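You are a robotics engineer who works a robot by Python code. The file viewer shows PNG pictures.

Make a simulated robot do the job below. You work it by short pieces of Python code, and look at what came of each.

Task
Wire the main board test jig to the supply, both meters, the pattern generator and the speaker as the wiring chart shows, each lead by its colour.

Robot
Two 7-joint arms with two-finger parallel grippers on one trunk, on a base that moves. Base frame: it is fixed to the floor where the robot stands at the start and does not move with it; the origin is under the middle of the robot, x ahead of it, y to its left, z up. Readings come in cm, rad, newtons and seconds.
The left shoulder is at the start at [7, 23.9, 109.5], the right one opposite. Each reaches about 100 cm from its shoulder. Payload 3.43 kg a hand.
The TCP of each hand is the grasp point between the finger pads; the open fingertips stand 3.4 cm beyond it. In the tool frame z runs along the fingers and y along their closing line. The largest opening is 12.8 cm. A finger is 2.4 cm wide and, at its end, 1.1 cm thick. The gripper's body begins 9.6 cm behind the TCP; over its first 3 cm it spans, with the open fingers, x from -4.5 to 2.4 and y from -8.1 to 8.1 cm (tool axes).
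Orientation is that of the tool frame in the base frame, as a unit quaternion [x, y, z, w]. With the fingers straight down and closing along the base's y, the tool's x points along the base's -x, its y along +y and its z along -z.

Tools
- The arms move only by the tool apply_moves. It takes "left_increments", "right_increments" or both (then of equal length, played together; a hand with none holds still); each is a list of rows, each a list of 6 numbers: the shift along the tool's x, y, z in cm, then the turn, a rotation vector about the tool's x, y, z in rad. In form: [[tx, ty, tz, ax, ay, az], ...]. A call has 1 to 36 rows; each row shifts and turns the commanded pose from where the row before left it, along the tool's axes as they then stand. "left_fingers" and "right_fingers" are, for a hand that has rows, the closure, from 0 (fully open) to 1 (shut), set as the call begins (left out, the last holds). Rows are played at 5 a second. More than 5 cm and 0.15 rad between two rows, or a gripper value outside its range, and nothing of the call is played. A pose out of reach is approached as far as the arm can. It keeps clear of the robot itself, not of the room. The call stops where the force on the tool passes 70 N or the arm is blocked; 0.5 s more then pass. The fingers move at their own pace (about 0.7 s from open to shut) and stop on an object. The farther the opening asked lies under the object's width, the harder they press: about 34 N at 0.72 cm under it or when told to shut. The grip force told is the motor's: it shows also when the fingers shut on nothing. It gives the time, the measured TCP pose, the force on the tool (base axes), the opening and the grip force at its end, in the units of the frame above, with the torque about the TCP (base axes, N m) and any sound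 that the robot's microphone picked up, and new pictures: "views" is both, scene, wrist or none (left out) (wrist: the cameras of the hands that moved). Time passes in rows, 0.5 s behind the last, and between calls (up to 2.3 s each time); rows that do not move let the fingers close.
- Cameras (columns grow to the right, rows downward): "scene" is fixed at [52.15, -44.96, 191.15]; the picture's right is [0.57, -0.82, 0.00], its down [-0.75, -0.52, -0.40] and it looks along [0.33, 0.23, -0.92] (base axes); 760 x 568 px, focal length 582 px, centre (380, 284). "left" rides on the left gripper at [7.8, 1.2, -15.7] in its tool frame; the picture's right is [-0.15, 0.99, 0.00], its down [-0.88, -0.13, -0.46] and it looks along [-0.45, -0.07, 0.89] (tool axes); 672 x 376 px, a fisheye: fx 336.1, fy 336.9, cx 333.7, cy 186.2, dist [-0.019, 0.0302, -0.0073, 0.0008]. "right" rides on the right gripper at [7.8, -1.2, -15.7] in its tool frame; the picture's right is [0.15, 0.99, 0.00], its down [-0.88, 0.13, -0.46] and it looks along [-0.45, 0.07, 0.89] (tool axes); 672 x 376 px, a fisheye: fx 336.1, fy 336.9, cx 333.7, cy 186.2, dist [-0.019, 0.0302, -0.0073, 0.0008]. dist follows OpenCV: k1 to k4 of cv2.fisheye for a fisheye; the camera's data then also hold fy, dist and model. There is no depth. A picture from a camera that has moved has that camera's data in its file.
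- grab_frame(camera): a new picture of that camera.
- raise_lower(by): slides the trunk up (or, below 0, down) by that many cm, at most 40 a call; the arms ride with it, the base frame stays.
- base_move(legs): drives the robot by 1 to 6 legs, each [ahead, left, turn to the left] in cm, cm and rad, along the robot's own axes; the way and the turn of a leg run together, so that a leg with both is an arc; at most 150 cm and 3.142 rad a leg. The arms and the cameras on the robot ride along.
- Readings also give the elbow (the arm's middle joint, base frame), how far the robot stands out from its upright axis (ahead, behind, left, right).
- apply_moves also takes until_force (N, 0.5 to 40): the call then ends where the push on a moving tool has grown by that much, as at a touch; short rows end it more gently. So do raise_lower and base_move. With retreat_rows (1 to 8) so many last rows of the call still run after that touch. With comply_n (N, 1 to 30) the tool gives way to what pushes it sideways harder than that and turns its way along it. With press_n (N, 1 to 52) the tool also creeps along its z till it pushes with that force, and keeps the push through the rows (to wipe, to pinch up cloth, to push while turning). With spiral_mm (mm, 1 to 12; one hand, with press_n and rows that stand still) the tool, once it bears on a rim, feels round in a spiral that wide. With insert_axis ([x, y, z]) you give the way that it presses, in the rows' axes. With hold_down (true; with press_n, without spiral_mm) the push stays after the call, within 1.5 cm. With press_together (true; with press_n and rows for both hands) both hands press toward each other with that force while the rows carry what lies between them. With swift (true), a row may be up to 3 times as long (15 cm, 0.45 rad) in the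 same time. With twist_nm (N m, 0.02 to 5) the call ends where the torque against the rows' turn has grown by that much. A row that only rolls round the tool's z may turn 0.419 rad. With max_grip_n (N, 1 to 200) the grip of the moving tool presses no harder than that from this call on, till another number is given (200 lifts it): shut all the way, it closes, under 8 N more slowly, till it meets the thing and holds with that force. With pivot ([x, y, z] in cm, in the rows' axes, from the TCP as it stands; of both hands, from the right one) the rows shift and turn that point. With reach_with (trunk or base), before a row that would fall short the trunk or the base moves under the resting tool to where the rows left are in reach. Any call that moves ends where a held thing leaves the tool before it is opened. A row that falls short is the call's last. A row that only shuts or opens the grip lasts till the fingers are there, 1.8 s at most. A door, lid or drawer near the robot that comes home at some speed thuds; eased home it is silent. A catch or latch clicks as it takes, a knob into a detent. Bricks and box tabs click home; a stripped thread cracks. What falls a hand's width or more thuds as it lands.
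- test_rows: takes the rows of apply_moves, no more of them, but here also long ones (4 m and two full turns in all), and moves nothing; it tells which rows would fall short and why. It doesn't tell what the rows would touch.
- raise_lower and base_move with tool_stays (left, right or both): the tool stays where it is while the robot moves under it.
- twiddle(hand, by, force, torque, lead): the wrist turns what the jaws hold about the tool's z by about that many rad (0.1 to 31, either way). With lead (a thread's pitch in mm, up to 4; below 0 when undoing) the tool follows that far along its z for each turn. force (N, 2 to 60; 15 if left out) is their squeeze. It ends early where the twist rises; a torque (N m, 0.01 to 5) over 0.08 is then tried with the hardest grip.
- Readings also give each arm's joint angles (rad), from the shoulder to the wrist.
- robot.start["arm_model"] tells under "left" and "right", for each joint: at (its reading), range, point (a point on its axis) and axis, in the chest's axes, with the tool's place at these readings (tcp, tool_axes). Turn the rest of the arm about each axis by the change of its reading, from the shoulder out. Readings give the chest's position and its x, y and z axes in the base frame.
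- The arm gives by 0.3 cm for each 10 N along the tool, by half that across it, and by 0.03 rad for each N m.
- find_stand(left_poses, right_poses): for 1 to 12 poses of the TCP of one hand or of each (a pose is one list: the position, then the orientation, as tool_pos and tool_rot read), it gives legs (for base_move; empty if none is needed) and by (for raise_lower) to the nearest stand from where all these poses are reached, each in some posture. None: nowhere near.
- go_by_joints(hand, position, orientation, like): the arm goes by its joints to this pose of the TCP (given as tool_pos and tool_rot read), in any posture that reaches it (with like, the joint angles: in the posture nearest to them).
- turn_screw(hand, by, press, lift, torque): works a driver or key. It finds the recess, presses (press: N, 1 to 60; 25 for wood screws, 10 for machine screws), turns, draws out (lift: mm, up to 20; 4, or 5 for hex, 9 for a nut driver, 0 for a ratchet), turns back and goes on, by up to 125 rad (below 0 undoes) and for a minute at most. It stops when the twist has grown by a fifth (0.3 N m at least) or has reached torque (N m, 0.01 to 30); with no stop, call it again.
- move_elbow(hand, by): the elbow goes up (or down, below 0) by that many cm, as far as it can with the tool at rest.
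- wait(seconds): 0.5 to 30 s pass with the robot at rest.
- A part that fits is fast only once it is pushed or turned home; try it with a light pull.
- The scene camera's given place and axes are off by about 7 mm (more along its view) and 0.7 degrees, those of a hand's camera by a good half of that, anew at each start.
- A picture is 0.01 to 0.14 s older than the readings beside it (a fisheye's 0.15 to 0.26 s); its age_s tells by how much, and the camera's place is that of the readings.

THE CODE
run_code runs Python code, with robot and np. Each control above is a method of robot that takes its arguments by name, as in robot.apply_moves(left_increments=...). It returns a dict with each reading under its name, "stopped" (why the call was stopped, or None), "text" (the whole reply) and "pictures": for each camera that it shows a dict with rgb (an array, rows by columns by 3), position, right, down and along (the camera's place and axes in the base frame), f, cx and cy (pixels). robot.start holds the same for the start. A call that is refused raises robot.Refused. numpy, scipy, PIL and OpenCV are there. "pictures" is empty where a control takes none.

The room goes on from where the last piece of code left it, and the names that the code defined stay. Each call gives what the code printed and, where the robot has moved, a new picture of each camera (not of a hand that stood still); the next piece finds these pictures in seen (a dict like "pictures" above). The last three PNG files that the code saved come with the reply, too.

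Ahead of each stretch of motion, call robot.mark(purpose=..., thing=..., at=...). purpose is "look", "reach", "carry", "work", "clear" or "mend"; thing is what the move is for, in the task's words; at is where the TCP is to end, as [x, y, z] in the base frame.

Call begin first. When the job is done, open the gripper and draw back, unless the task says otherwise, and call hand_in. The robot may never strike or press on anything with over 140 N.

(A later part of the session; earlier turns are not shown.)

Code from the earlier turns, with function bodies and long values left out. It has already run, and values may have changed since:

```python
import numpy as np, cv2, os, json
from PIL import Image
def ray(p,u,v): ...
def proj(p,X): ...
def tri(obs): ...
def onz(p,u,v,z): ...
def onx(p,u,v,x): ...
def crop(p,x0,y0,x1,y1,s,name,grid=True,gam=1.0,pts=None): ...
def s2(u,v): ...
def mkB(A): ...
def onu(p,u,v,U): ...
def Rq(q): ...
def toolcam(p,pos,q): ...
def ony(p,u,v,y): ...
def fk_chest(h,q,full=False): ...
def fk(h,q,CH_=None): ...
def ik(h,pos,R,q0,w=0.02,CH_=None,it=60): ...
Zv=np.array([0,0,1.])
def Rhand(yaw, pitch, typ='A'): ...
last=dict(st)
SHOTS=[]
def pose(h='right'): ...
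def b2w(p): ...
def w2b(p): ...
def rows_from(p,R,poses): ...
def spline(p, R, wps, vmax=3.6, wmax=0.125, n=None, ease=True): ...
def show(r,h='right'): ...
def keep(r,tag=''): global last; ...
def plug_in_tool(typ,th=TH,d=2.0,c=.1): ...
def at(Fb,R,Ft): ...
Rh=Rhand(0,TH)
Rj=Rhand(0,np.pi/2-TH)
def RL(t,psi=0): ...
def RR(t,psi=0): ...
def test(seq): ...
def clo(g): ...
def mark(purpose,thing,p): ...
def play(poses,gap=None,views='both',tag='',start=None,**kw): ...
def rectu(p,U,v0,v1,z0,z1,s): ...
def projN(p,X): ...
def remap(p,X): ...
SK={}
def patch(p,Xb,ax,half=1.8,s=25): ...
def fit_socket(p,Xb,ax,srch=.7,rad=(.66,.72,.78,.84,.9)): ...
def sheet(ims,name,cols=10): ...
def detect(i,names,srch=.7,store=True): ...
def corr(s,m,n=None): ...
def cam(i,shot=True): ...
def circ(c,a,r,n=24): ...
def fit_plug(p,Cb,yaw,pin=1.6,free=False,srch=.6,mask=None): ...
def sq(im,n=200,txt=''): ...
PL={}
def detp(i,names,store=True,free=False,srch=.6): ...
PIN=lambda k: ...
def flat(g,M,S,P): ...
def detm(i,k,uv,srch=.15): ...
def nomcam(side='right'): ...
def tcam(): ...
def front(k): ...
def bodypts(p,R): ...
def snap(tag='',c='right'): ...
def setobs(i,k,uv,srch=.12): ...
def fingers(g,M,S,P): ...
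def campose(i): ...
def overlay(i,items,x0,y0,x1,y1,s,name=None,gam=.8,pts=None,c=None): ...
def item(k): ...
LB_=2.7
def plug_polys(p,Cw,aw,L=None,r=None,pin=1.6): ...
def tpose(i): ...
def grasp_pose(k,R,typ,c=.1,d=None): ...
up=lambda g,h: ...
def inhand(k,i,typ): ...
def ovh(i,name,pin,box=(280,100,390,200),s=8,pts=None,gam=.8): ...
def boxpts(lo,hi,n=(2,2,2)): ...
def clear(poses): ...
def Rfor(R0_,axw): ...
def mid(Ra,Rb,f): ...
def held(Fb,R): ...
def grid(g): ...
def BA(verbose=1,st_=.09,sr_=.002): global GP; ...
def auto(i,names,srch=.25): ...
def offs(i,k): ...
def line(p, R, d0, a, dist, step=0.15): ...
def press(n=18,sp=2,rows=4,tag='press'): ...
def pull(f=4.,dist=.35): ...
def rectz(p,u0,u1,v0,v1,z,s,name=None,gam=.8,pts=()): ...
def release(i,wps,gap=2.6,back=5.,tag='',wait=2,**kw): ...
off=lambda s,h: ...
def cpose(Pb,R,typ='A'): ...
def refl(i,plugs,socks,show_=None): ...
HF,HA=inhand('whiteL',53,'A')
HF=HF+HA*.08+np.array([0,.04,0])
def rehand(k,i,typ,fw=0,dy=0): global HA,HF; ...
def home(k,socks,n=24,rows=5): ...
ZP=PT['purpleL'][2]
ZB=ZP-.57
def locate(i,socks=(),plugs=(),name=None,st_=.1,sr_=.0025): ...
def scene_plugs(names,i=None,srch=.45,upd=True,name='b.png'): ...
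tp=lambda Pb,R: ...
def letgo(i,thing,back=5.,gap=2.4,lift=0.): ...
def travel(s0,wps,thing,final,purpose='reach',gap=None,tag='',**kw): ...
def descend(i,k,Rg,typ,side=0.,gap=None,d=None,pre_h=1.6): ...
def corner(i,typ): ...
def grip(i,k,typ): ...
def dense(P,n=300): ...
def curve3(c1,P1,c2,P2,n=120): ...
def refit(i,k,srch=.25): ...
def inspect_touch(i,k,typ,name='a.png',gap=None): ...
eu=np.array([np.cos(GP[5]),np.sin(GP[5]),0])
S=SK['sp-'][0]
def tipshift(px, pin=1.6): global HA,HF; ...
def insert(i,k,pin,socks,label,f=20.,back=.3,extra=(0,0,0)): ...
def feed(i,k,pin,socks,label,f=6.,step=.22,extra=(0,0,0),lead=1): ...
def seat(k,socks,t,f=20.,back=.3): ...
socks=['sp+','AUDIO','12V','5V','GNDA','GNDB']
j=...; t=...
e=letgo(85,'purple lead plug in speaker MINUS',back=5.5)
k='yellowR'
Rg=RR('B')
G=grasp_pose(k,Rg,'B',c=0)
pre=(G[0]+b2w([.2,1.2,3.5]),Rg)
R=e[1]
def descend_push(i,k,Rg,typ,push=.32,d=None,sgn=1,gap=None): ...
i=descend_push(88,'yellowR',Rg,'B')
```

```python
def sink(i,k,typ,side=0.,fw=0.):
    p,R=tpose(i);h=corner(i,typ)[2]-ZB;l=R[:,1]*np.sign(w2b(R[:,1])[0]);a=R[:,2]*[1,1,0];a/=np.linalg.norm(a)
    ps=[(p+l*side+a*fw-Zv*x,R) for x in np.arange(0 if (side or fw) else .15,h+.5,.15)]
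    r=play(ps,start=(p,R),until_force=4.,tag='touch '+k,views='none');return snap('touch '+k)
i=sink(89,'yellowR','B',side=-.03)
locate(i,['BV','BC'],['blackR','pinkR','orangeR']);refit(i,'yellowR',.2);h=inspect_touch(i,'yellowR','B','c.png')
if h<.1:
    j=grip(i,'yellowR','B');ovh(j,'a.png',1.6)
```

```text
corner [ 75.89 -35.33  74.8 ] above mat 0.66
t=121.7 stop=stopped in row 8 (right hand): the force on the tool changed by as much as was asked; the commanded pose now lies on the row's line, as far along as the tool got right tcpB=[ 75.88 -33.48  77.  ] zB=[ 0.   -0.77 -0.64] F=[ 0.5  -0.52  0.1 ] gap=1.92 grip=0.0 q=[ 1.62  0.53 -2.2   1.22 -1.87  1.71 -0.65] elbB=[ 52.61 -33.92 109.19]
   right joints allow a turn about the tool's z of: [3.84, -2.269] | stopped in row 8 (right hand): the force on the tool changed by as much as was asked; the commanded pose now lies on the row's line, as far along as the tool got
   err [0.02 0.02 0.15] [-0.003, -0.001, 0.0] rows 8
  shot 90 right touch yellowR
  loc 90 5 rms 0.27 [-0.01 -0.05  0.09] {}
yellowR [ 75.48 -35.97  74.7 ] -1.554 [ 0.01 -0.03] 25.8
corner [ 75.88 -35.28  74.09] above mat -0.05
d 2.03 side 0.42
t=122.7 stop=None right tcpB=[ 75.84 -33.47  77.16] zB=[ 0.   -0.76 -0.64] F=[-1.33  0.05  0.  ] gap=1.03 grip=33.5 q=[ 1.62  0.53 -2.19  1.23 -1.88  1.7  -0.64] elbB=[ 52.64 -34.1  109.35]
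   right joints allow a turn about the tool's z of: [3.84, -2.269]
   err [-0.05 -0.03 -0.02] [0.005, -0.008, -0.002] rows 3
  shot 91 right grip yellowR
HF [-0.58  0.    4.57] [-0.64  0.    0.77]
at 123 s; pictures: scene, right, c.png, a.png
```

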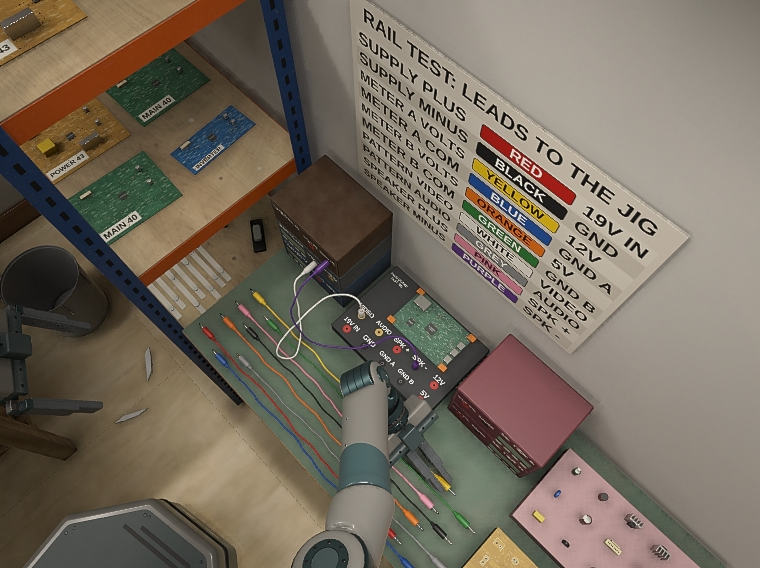

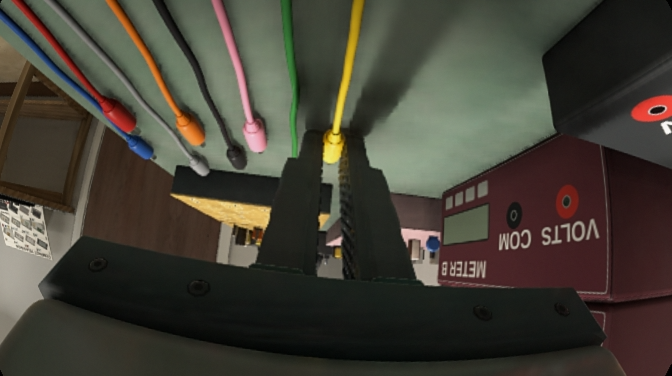

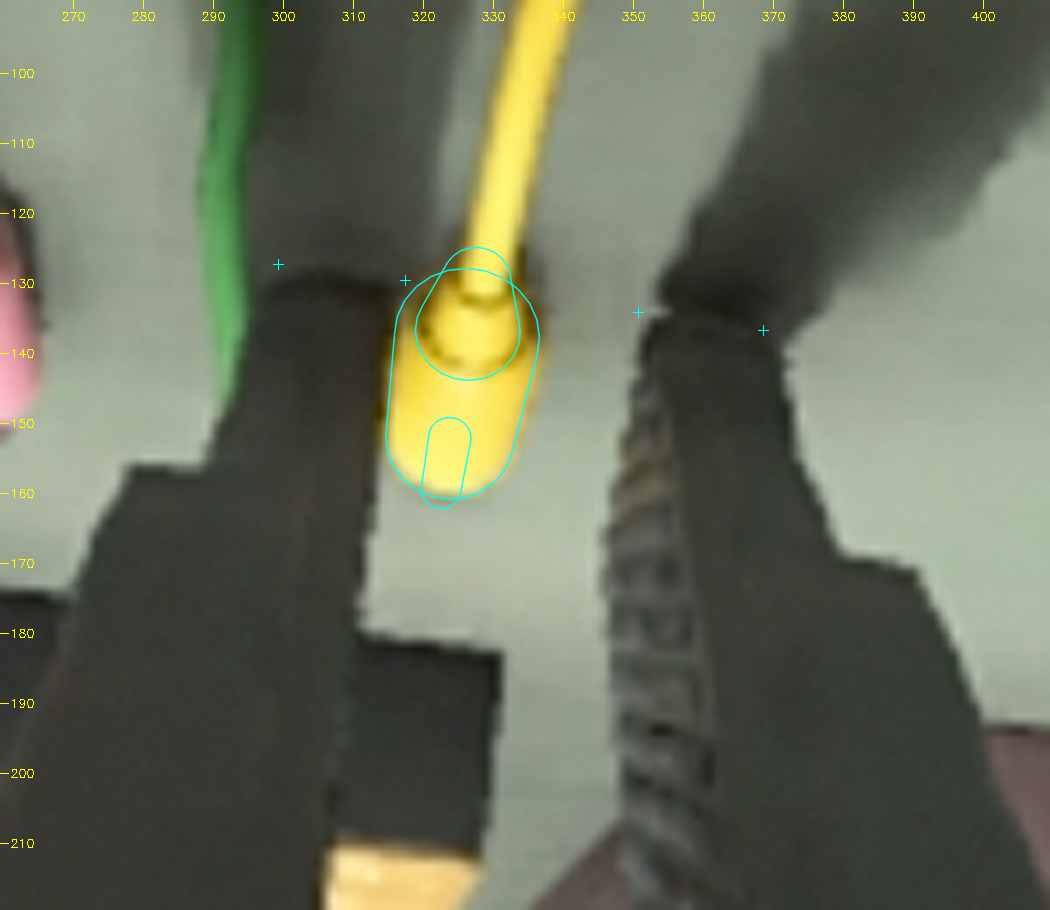

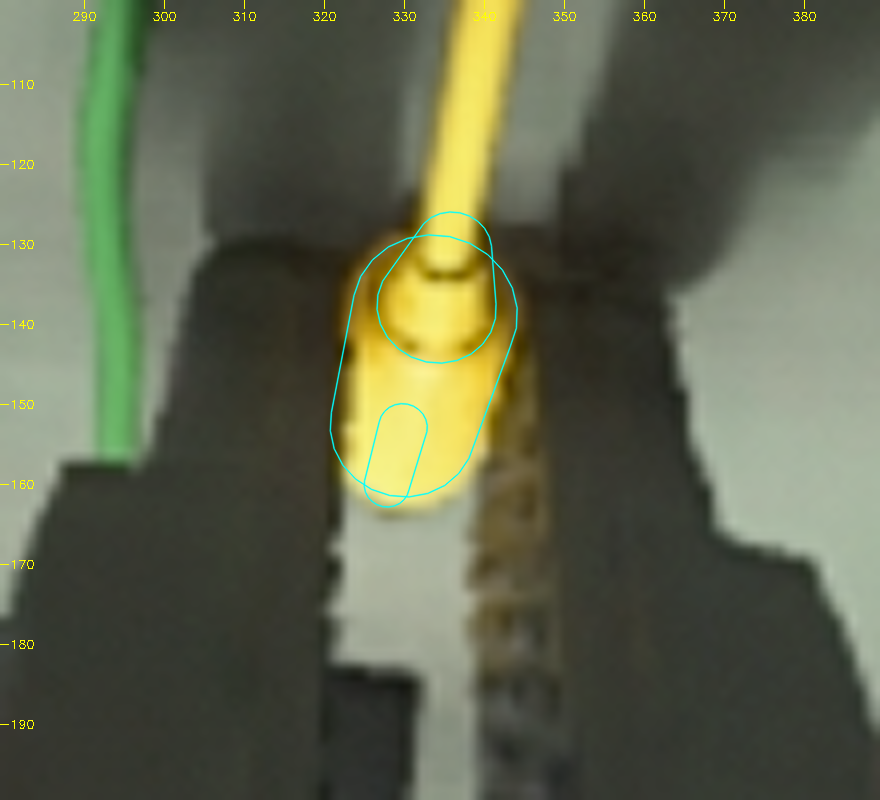

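```python
def tiltB(fpx,rpx):
    global HF,HA
    n=np.array([-HA[2],0,HA[0]]);k=21./336;HF=HF+n*fpx*k;a=HA+n*(fpx-rpx)*k/LB_;HA=a/np.linalg.norm(a);print('HF',HF,HA)
tiltB(1.7,-.3)
p,R=tpose(90);Rj_=Rfor(Rj,-Zv);S=SK['12V'][0]
wps=[(p+b2w([-.2,.6,3.5]),R),held([78,-30,82.5],mid(R,Rj_,.45)),held(S+[-2.5,-1,4.5],mid(R,Rj_,.93)),held(S+[0,0,2.1],Rj_)]
i=travel((p,R),wps,'yellow lead plug to jig 12V',held(S,Rj_)[0],'carry',tag='at 12V')
locate(i,['AUDIO','SPK+','GNDB','GND','GNDA','19V','AV','AC'],[],'b.png');offs(i,'12V')
ovh(i,'a.png',1.6,pts=[proj(cam(i),b2w(S))])
```

```text
HF [-0.66  0.    4.5 ] [-0.68  0.    0.74]
clear {} 20
  shot 92 scene at 12V
  shot 93 right at 12V
t=127.5 stop=None right tcpB=[ 85.3  -22.24  82.78] zB=[ 0.68  0.   -0.73] F=[0.28 0.15 0.2 ] gap=1.03 grip=34.0 q=[ 1.52  0.87 -1.73  1.61 -2.32  1.    1.21] elbB=[ 46.6  -46.85 107.23]
   right joints allow a turn about the tool's z of: [2.618, -4.712]
   err [ 0.01 -0.23 -0.17] [0.002, -0.007, 0.001] rows 20
  shot 94 right at 12V
  loc 94 7 rms 0.19 [ 0.02 -0.13 -0.08] {}
front [ 87.88 -22.09  79.23] axis [0.005, 0.002, -1.0] dist along 2.14 lateral need [-0.05  0.08 -0.  ]
at 128 s; pictures: scene, right, b.png, a.png
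```

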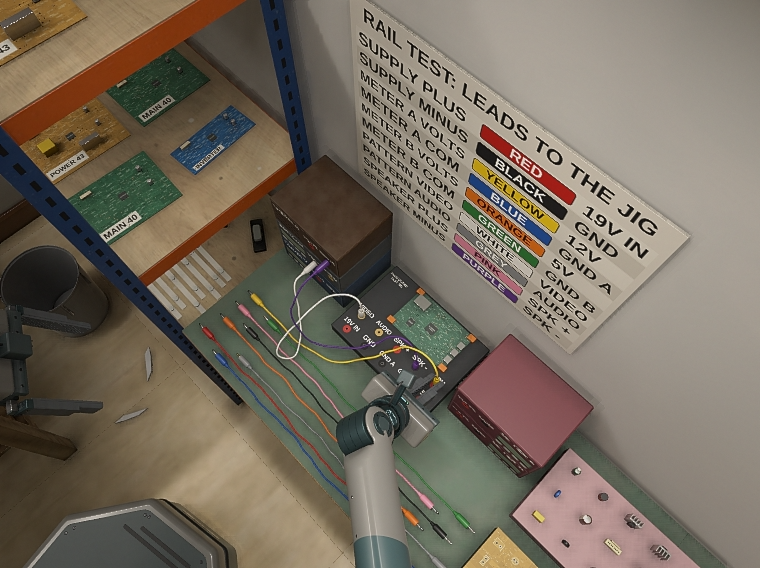

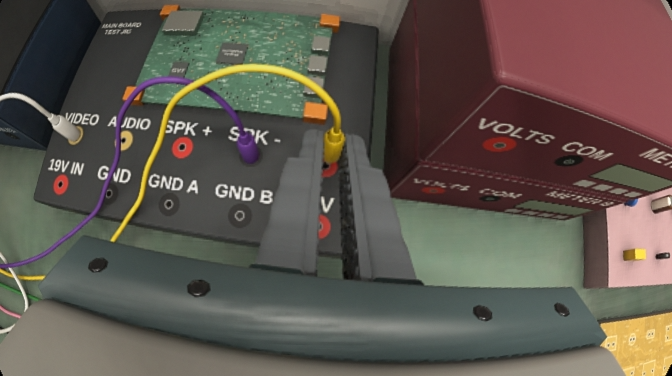

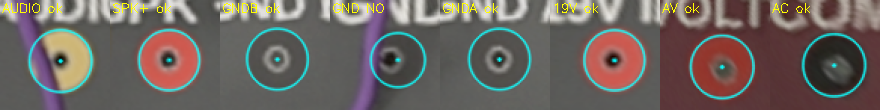

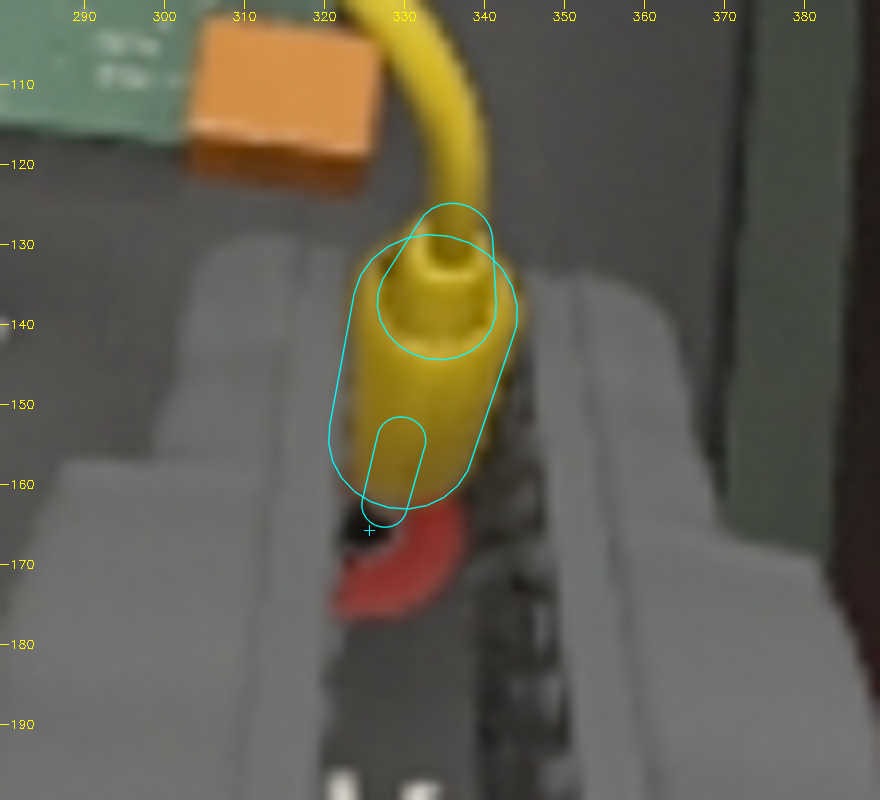

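```python
socks=['SPK+','GNDB','GNDA','19V','AV','AC']
j,t=feed(94,'12V',1.6,socks,'push yellow lead plug into jig 12V')
if t<1.25:j,t,r=seat('12V',socks,t)
ovh(j,'a.png',1.6,box=(290,100,380,200),pts=[proj(cam(j),b2w(S))])
```

```text
tip gap 0.54 side [-0.05  0.08  0.  ]
t=130.4 stop=stopped in row 10 (right hand): the force on the tool changed by as much as was asked; the commanded pose now lies on the row's line, as far along as the tool got right tcpB=[ 85.24 -22.03  81.28] zB=[ 0.69  0.   -0.73] F=[ 1.08  0.2  -0.6 ] gap=1.03 grip=33.9 q=[ 1.48  0.86 -1.72  1.6  -2.38  0.98  1.25] elbB=[ 46.6  -46.6  106.51]
   right joints allow a turn about the tool's z of: [2.618, -4.712] | stopped in row 10 (right hand): the force on the tool changed by as much as was asked; the commanded pose now lies on the row's line, as far along as the tool got
   err [-0.02 -0.01  0.48] [0.001, -0.01, 0.001] rows 10
  shot 95 right in 12V
  loc 95 6 rms 0.1 [ 0.03  0.   -0.01] {}
front [ 87.79 -21.94  77.57] axis [0.017, 0.0, -1.0] dist along 0.48 lateral need [ 0.04 -0.07  0.  ]
t=133.4 stop=None right tcpB=[ 85.36 -21.97  80.75] zB=[ 0.68 -0.   -0.73] F=[ 3.13  1.2  -0.3 ] gap=1.03 grip=34.4 q=[ 1.46  0.86 -1.71  1.59 -2.37  0.98  1.24] elbB=[ 46.5  -46.48 106.07]
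   right joints allow a turn about the tool's z of: [2.618, -4.712] | a touch in row 10; it went on from row 14 | heard: snap
  shot 96 right home 12V
  loc 96 6 rms 0.12 [-0.04  0.1  -0.02] {}
front [ 87.81 -21.98  76.98] axis [0.01, 0.002, -1.0] dist along -0.11 lateral need [ 0.03 -0.03  0.  ]
at 133 s; pictures: scene, right, a.png
```

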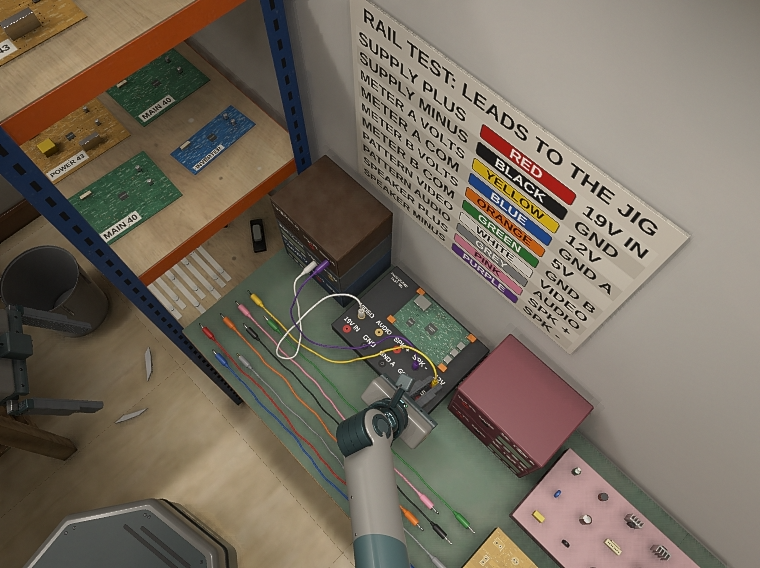

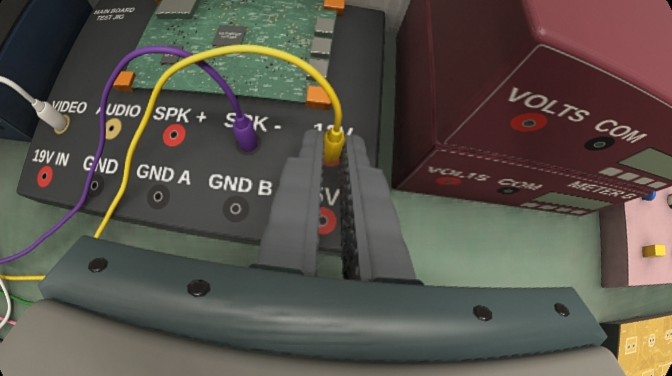

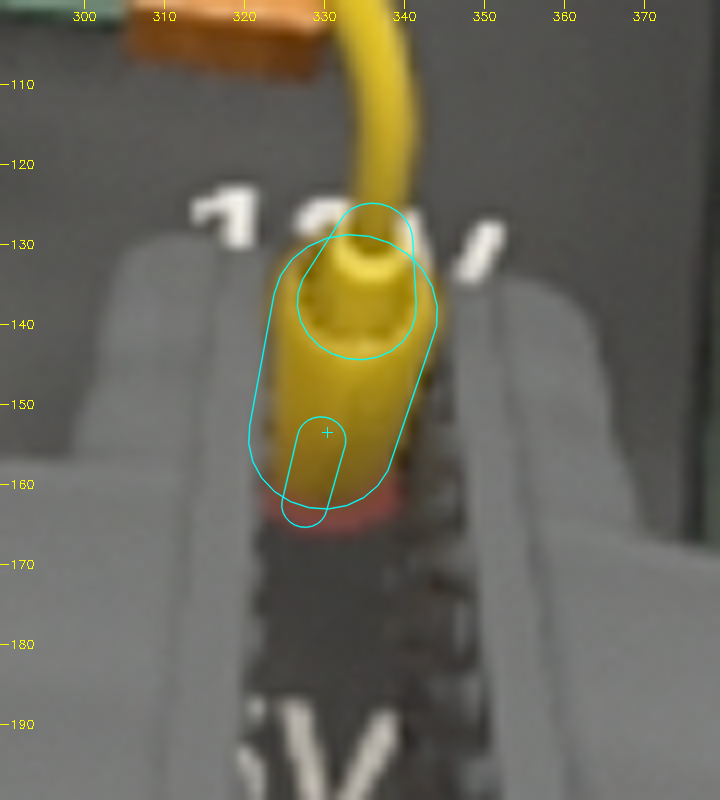

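```python
PL['yellowL'][0]=w2b(onz(cam(0),257.5,299,ZP));scene_plugs(['yellowL','greenL','pinkL','blackL','orangeL'])
j=snap('left view','left');isc=max(j for j,s in enumerate(SHOTS) if s['cam']=='scene')
a=crop(SHOTS[isc],225,240,445,400,6,'a.png',gam=.8)
a=crop(SHOTS[j],250,110,440,290,6,'c.png',gam=.7)
```

```text
yellowL [75.18 18.04 74.7 ] 1.555 moved [-0.21  0.13] 25.4
greenL [73.77 11.09 74.71] 1.575 moved [-0.   -0.05] 13.0
pinkL [71.67 18.01 74.71] 1.57 moved [ 0.02 -0.05] 19.3
blackL [69.56 12.9  74.7 ] 1.576 moved [-0.04  0.02] 19.3
orangeL [67.55 18.06 74.7 ] 1.57 moved [-0.01 -0.04] 21.1
  shot 97 left left view
at 133 s; pictures: b.png, a.png, c.png
```

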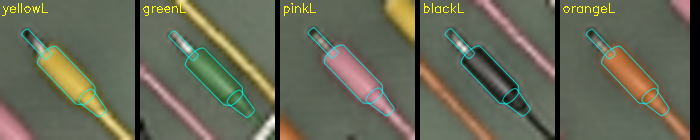

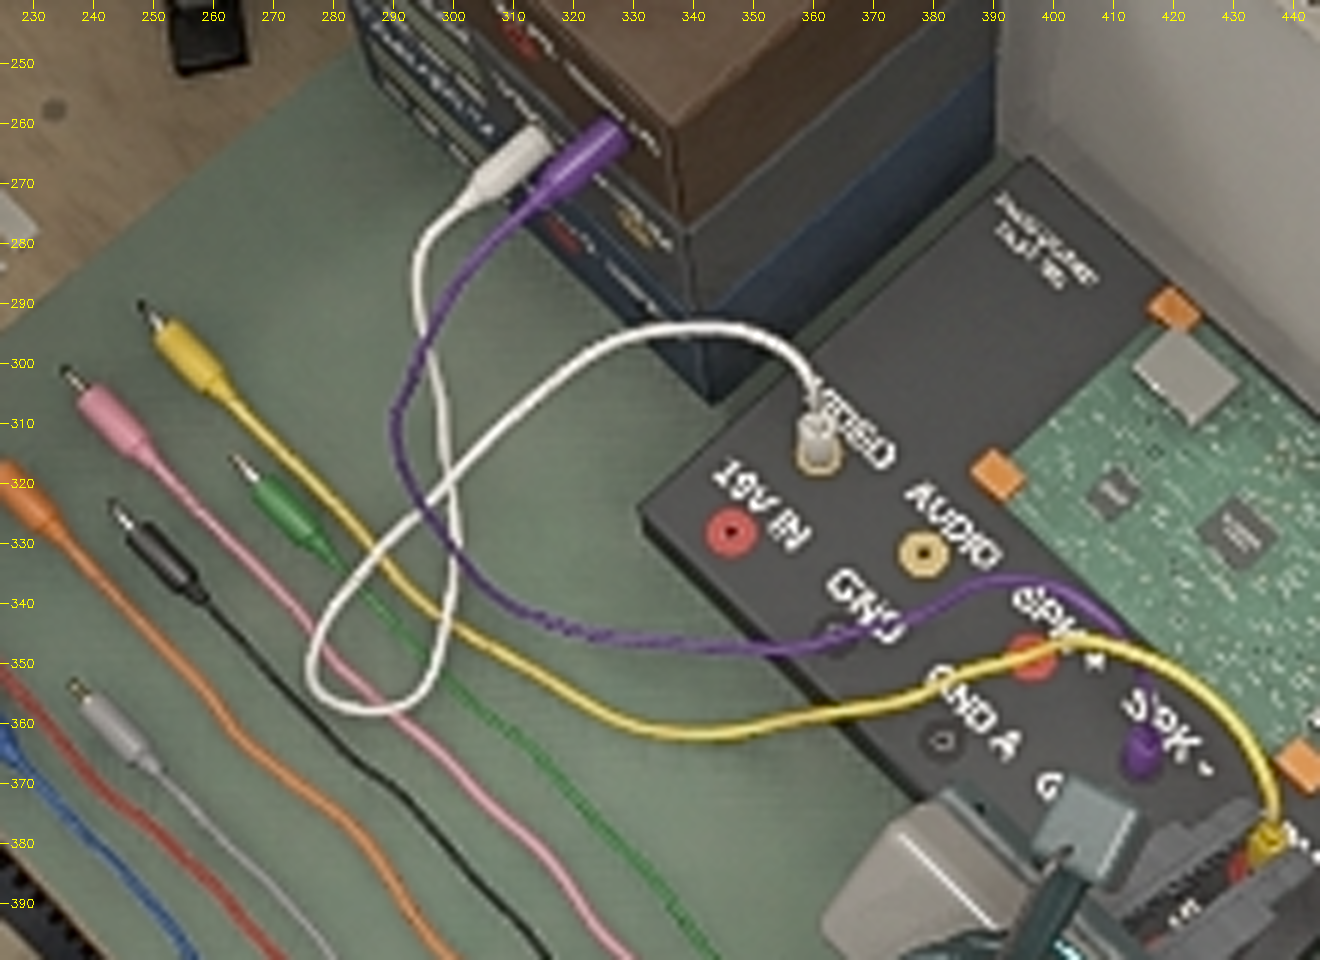

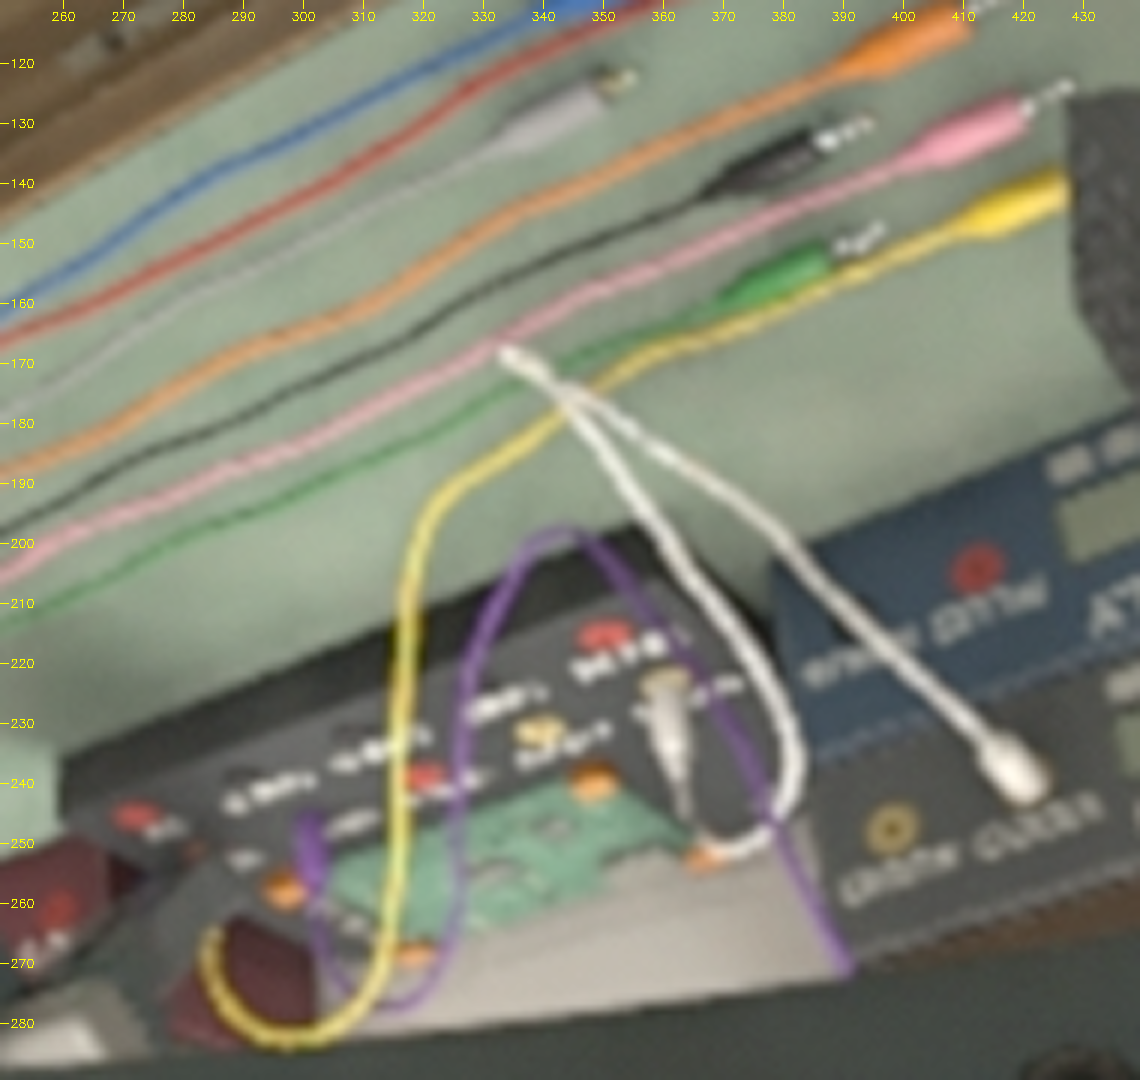

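```python
e=letgo(96,'yellow lead plug in jig 12V',back=6)
k='yellowL';Rg=RL('A',.14);G=grasp_pose(k,Rg,'A',c=0);pre=(G[0]+b2w([-.5,-.5,3.0]),Rg);R=e[1]
i=travel(e,[tp([76,-17,88],mid(R,Rg,.2)),tp([69,6,86.5],mid(R,Rg,.85)),tp([71.5,15,81],Rg),pre],'yellow lead, left plug',G[0],tag='pre yellowL',gap=2.2)
locate(i,['pA','su+','su-'],['pinkL','orangeL','redL'],'b.png');refit(i,'yellowL')
overlay(i,[item(k) for k in('yellowL',)],240,80,440,240,5,'a.png')
```

```text
t=136.1 stop=None right tcpB=[ 80.91 -22.3   85.23] zB=[ 0.68  0.   -0.73] F=[ 0.05  0.82 -0.8 ] gap=2.44 grip=0.1 q=[ 1.51  0.94 -1.68  1.78 -2.35  1.11  1.26] elbB=[ 44.55 -49.24 107.9 ]
   right joints allow a turn about the tool's z of: [2.618, -4.712]
   err [-0.22 -0.31  0.13] [0.002, 0.005, 0.003] rows 5
clear {} 17
  shot 98 scene pre yellowL
  shot 99 right pre yellowL
t=140.4 stop=None right tcpB=[74.39 15.5  80.53] zB=[ 0.1   0.76 -0.64] F=[ 0.2   0.55 -0.4 ] gap=2.14 grip=0.0 q=[ 1.37  0.45 -1.59  1.32 -1.24  0.64 -0.63] elbB=[ 52.78 -30.4  101.37]
   right joints allow a turn about the tool's z of: [4.887, -2.269]
   err [-0.03  0.33  0.29] [-0.001, 0.004, 0.005] rows 17
  shot 100 right pre yellowL
  loc 100 3 rms 0.39 [-0.08  0.12 -0.09] {}
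yellowL [75.15 18.05 74.7 ] 1.555 [-0.03  0.01] 26.4
at 140 s; pictures: scene, right, b.png, a.png
```

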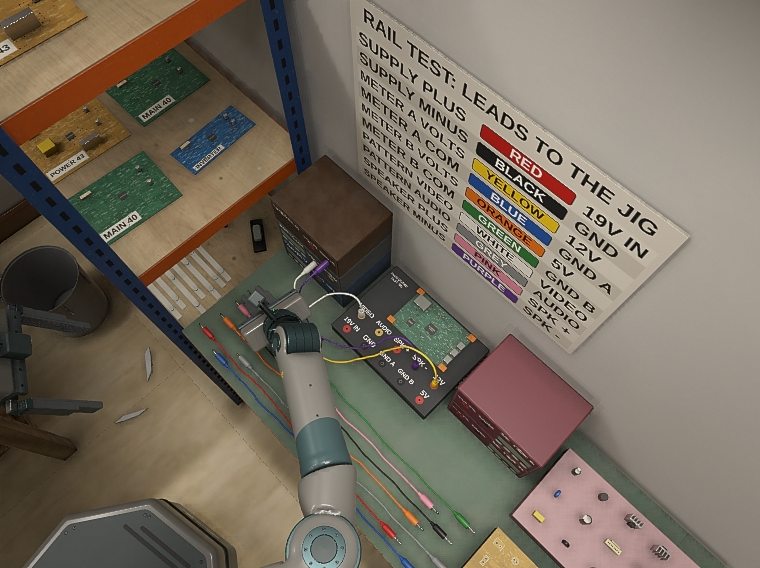

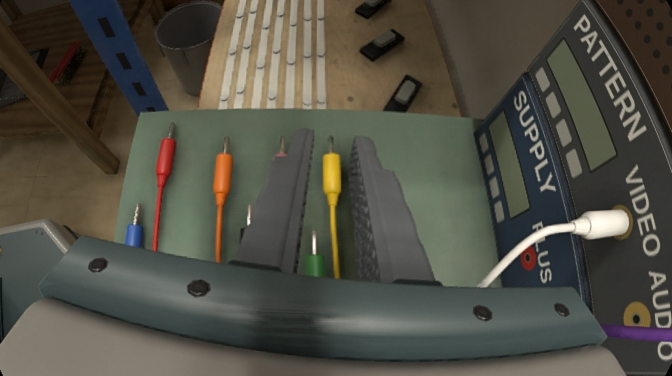

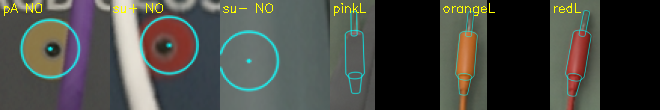

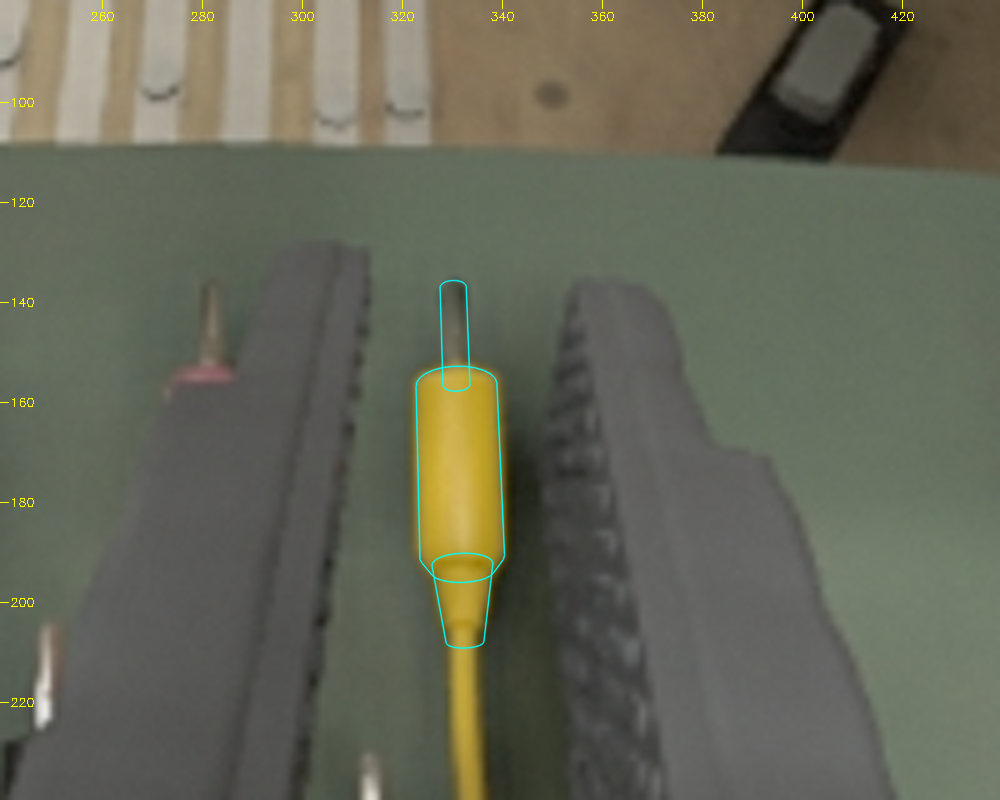

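```python
locate(100,[],['orangeL','redL']);refit(100,'yellowL')
i=descend(100,'yellowL',Rg,'A',d=1.85)
locate(i,['pA'],['pinkL','orangeL','redL'],'b.png');refit(i,'yellowL');h=inspect_touch(i,'yellowL','A','c.png')
if h<.1:
    j=grip(i,'yellowL','A');ovh(j,'a.png',1.6)
```

```text
loc 100 2 rms 0.17 [-0.12  0.1  -0.04] {}
yellowL [75.11 18.08 74.7 ] 1.553 [-0.04  0.03] 26.4
t=143.7 stop=stopped in row 10 (right hand): the force on the tool changed by as much as was asked; the commanded pose now lies on the row's line, as far along as the tool got right tcpB=[74.8  15.62 77.12] zB=[ 0.1   0.76 -0.64] F=[ 1.13 -0.6   0.9 ] gap=2.17 grip=0.3 q=[ 1.31  0.42 -1.58  1.25 -1.24  0.63 -0.7 ] elbB=[ 52.55 -29.09  98.89]
   right joints allow a turn about the tool's z of: [4.887, -2.269] | stopped in row 10 (right hand): the force on the tool changed by as much as was asked; the commanded pose now lies on the row's line, as far along as the tool got
   err [-0.04 -0.14  0.28] [0.001, 0.003, 0.001] rows 10
  shot 101 right touch yellowL
  loc 101 3 rms 0.14 [-0.01  0.08 -0.01] {}
yellowL [75.1  18.08 74.7 ] 1.553 [-0.01  0.  ] 26.5
corner [75.08 17.45 74.06] above mat -0.08
d 1.98 side 0.0
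t=144.7 stop=None right tcpB=[74.76 15.66 77.12] zB=[ 0.11  0.76 -0.64] F=[ 0.17 -0.37  0.3 ] gap=1.05 grip=33.8 q=[ 1.31  0.42 -1.58  1.25 -1.24  0.63 -0.7 ] elbB=[ 52.55 -29.09  98.89]
   right joints allow a turn about the tool's z of: [4.887, -2.269]
   err [-0.08  0.04 -0.04] [-0.001, -0.001, -0.002] rows 3
  shot 102 right grip yellowL
HF [0.57 0.   4.5 ] [ 0.64 -0.    0.77]
at 145 s; pictures: scene, right, b.png, c.png, a.png
```

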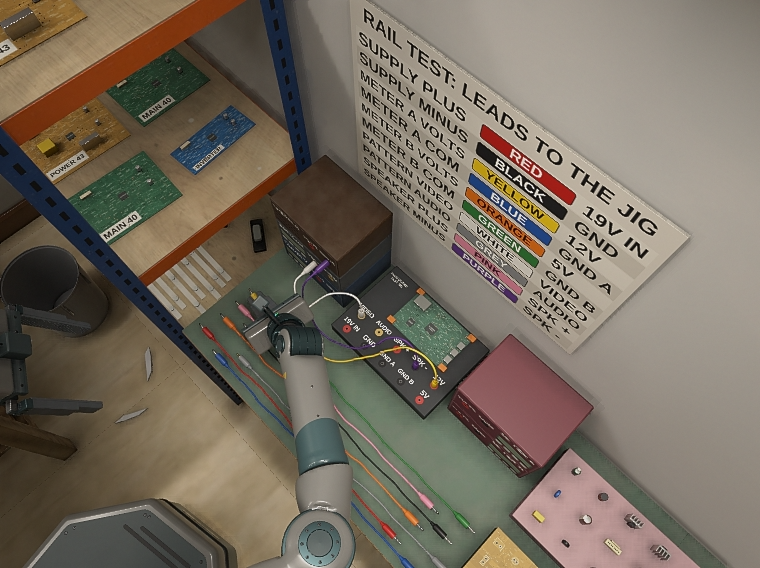

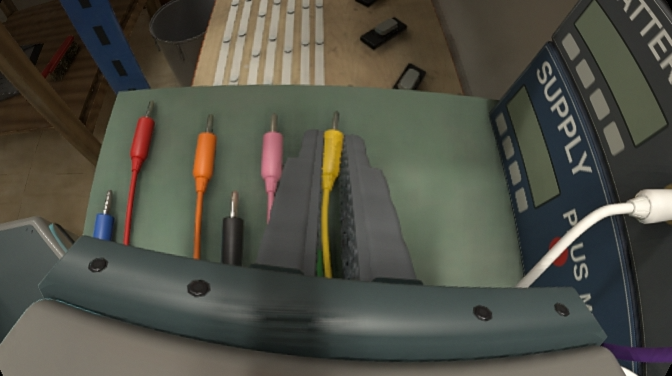

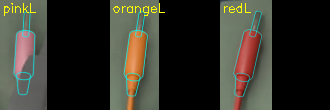

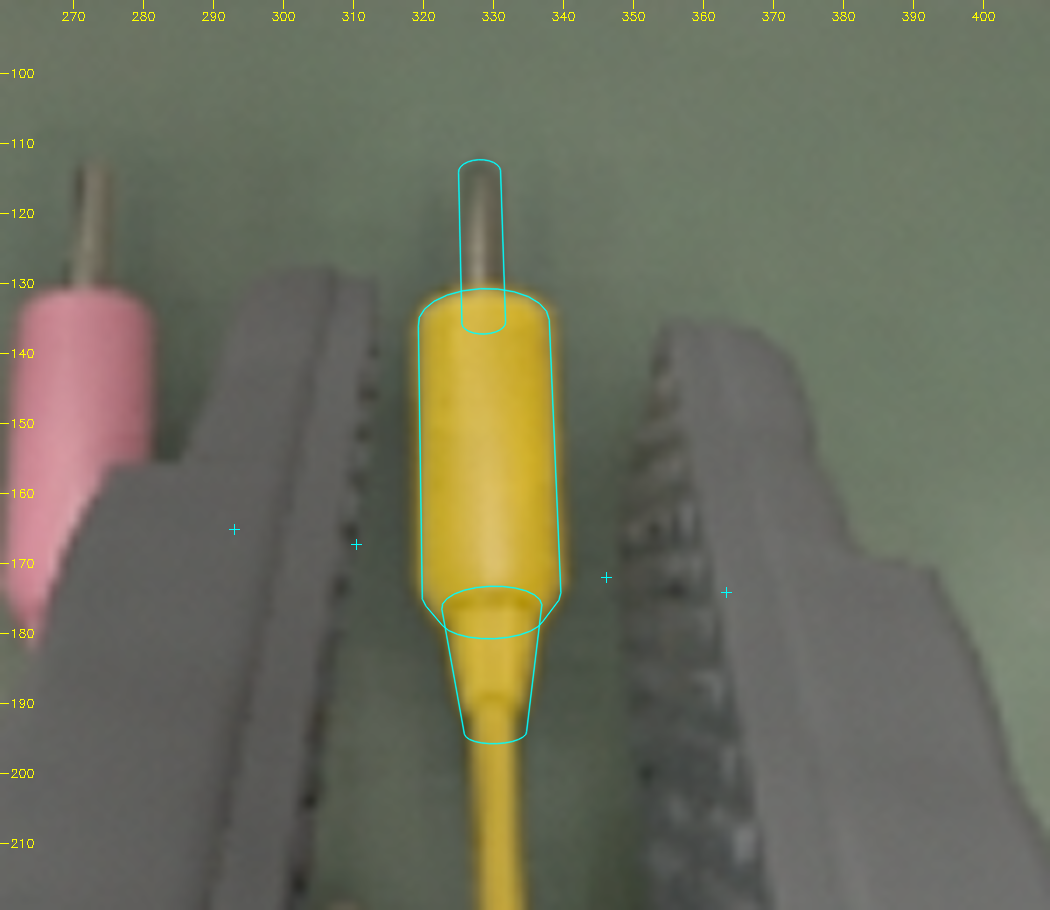

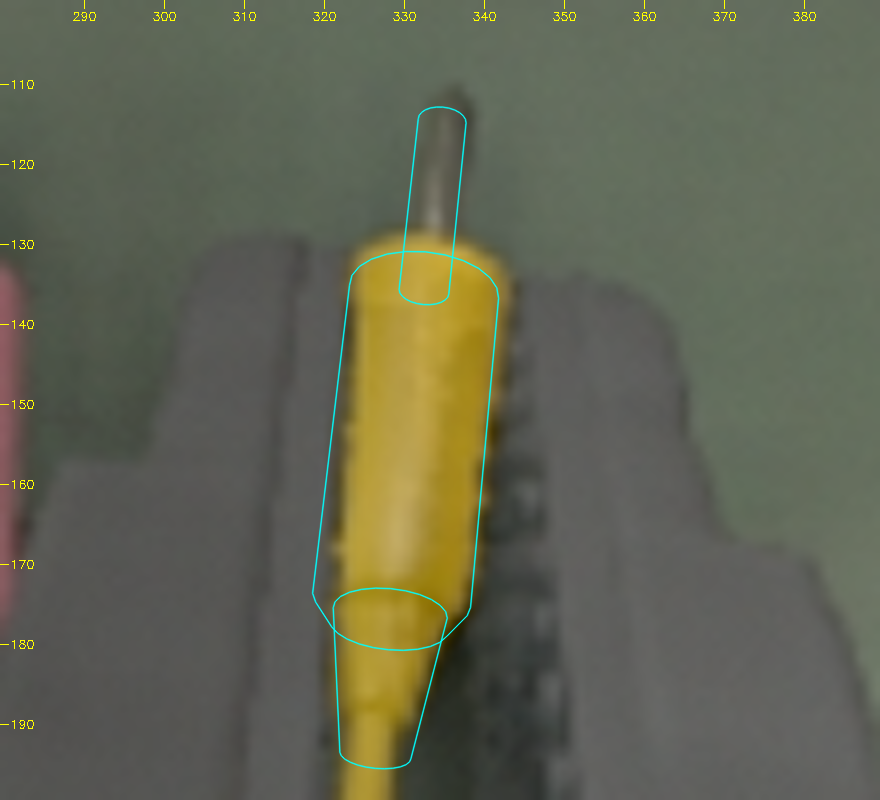

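```python
def strip(c,img,F,a,y,s0=-4.6,s1=2.4,res=.02):
    S_=np.arange(s1,s0,-res);Y=np.arange(-.9,.9,res);YY,SS=np.meshgrid(Y,S_)
    X=F+SS[...,None]*a+YY[...,None]*y;uv=projN(c,X).astype(np.float32)
    return cv2.remap(img,uv[...,0],uv[...,1],cv2.INTER_CUBIC),S_
def compareA(i0,k,js,name='a.png'):
    C,y=PL[k];a=b2w([np.cos(y),np.sin(y),0]);yy=np.cross(a,Zv)
    ims=[strip(cam(i0),SHOTS[i0]['rgb'],b2w(C)+a*LB_/2,a,yy)[0]]
    for j in js:ims.append(strip(tcam(),SHOTS[j]['rgb'],HF,HA,np.array([0,1.,0]))[0])
    out=cv2.resize((255*(np.hstack(ims)/255.)**.7).astype(np.uint8),None,fx=2.6,fy=2.6,interpolation=cv2.INTER_CUBIC)
    for s in np.arange(2,-4.6,-.5):
        Y=int((2.4-s)/.02*2.6);cv2.line(out,(0,Y),(out.shape[1],Y),(0,255,255),1) if s in(1.5,0,-2.5,-3.5) else None;cv2.putText(out,f'{s:.1f}',(0,Y+4),0,.4,(255,255,0),1)
    for m in range(1,len(ims)+1):cv2.line(out,(int((m-.5)*90*2.6),0),(int((m-.5)*90*2.6),60),(0,255,255),1)
    Image.fromarray(out).save(name)
compareA(101,'yellowL',[102])
```

```text
at 145 s; pictures: a.png
```

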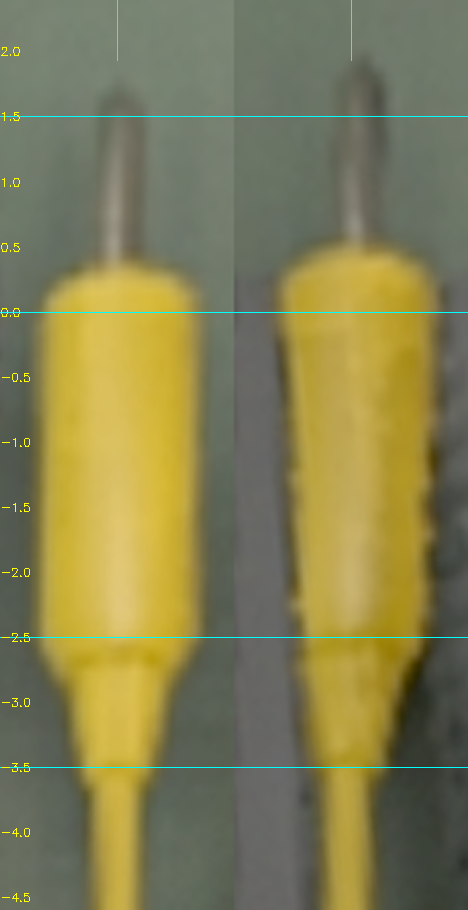

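```python
def tiltA(da,dn_grip,pitch,ytip=0.,yfront=0.,pin=1.6,bias=-.06):
    global HF,HA
    n=np.array([HA[2],0,-HA[0]]);HF=HF+HA*da+n*(dn_grip+pitch*1.9+bias)+np.array([0,yfront,0]);a=HA+n*pitch+np.array([0,(ytip-yfront)/pin,0]);HA=a/np.linalg.norm(a);print('HF',HF,HA)
tiltA(.045,.08,.077,.07,.045)
p,R=tpose(101);Rh_=Rfor(Rh,b2w(eu));S=SK['AV'][0];print(S)
wps=[(p+b2w([-1.2,-1,4]),R),held([68,9,84],mid(R,Rh_,.25)),held([70,-14,87],mid(R,Rh_,.7)),held(S-eu*6+[0,1.2,.3],mid(R,Rh_,.97)),held(S-eu*2.2,Rh_)]
i=travel((p,R),wps,'yellow lead plug to meter A VOLTS',held(S,Rh_)[0],'carry',tag='at AV')
locate(i,['AV','AC','BV','BC','5V','GNDB','GNDA','SPK+','GND','19V'],[],'b.png');offs(i,'AV')
ovh(i,'a.png',1.6,box=(290,80,380,200),pts=[proj(cam(i),b2w(S))])
```

```text
HF [0.72 0.04 4.43] [0.7  0.02 0.71]
[ 86.87 -29.49  86.42]
clear {} 19
  shot 103 scene at AV
  shot 104 right at AV
t=149.6 stop=None right tcpB=[ 81.11 -29.38  89.12] zB=[ 0.71  0.   -0.7 ] F=[ 1.22  0.03 -0.2 ] gap=1.05 grip=34.5 q=[ 1.54  1.09 -1.63  1.81 -2.31  1.05  1.12] elbB=[ 40.51 -53.95 108.69]
   right joints allow a turn about the tool's z of: [2.094, -4.538]
   err [0.11 0.07 0.12] [-0.003, 0.002, -0.002] rows 19
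  shot 105 right at AV
  loc 105 8 rms 0.11 [ 0.16 -0.06 -0.16] {}
front [ 84.64 -29.48  86.68] axis [1.0, -0.007, 0.001] dist along 2.23 lateral need [ 0.    0.01 -0.27]
at 150 s; pictures: scene, right, b.png, a.png
```

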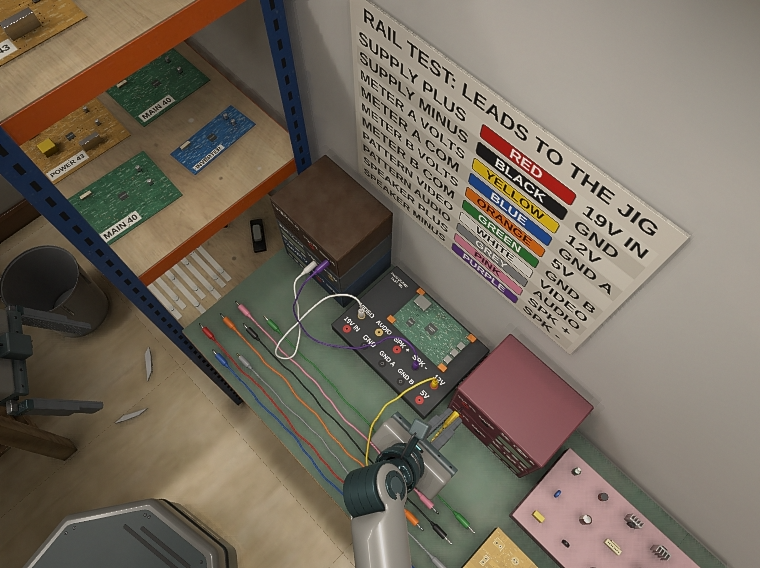

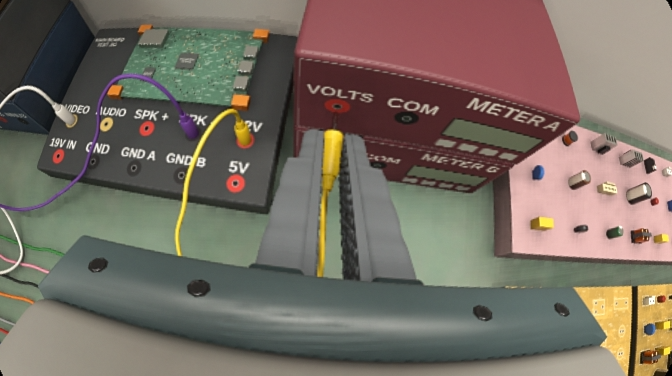

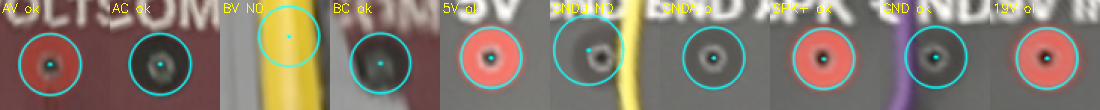

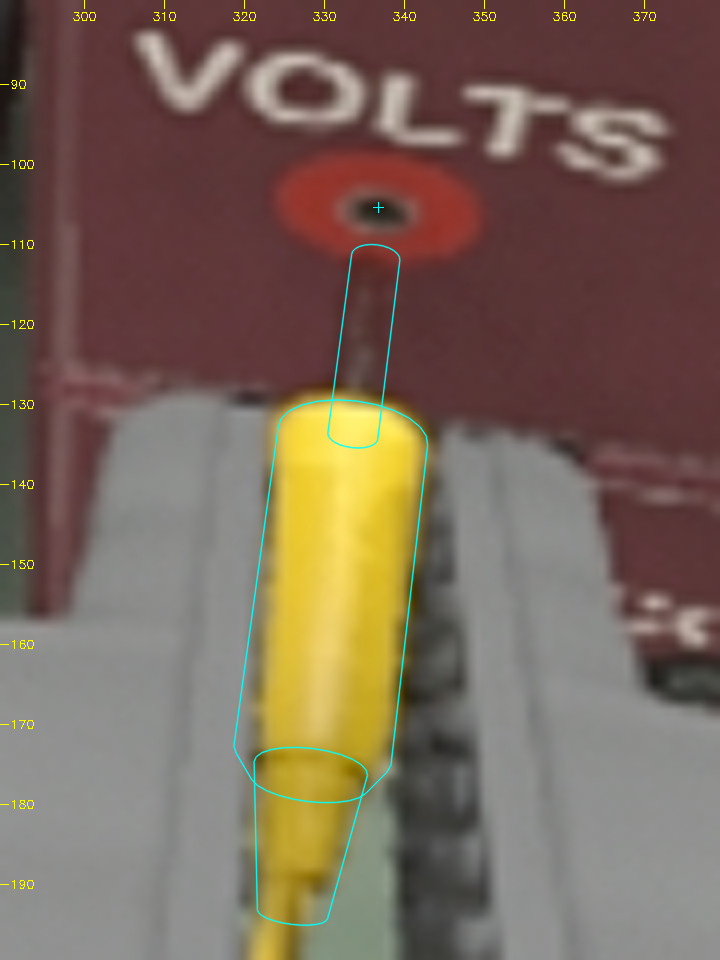

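```python
i=snap('at AV');print(w2b(campose(105)[0]),w2b(campose(i)[0]))
locate(i,['AV','AC','5V','GNDA','SPK+','GND','19V']);offs(i,'AV')
```

```text
shot 106 right at AV
[ 80.94 -29.32  89.07] [ 80.94 -29.32  89.07]
  loc 106 7 rms 0.12 [ 0.15 -0.05 -0.16] {}
front [ 84.63 -29.48  86.68] axis [1.0, -0.007, 0.001] dist along 2.23 lateral need [ 0.    0.01 -0.27]
at 150 s; pictures: none, as the robot has not moved
```

```python
socks=['AC','5V','GNDA','SPK+','GND','19V']
j,t=feed(106,'AV',1.6,socks,'push yellow lead plug into meter A VOLTS',extra=(0,0,.07))
if t<1.25:j,t,r=seat('AV',socks,t)
ovh(j,'a.png',1.6,box=(290,90,380,200),pts=[proj(cam(j),b2w(S))])
```

```text
tip gap 0.63 side [ 0.    0.01 -0.2 ]
t=151.4 stop=stopped in row 6 (right hand): the force on the tool changed by as much as was asked; the commanded pose now lies on the row's line, as far along as the tool got right tcpB=[ 81.51 -29.3   88.73] zB=[ 0.71  0.   -0.7 ] F=[-1.69 -0.22 -0.3 ] gap=1.05 grip=33.7 q=[ 1.53  1.08 -1.63  1.78 -2.31  1.04  1.11] elbB=[ 40.79 -53.59 108.44]
   right joints allow a turn about the tool's z of: [2.094, -4.538] | stopped in row 6 (right hand): the force on the tool changed by as much as was asked; the commanded pose now lies on the row's line, as far along as the tool got
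   err [-1.71  0.17 -0.33] [0.001, 0.001, -0.003] rows 10
  shot 107 right in AV
  loc 107 6 rms 0.15 [ 0.04  0.07 -0.06] {}
front [ 85.13 -29.4   86.2 ] axis [1.0, -0.007, -0.002] dist along 1.74 lateral need [-0.   -0.07  0.22]
at 151 s; pictures: scene, right, a.png
```

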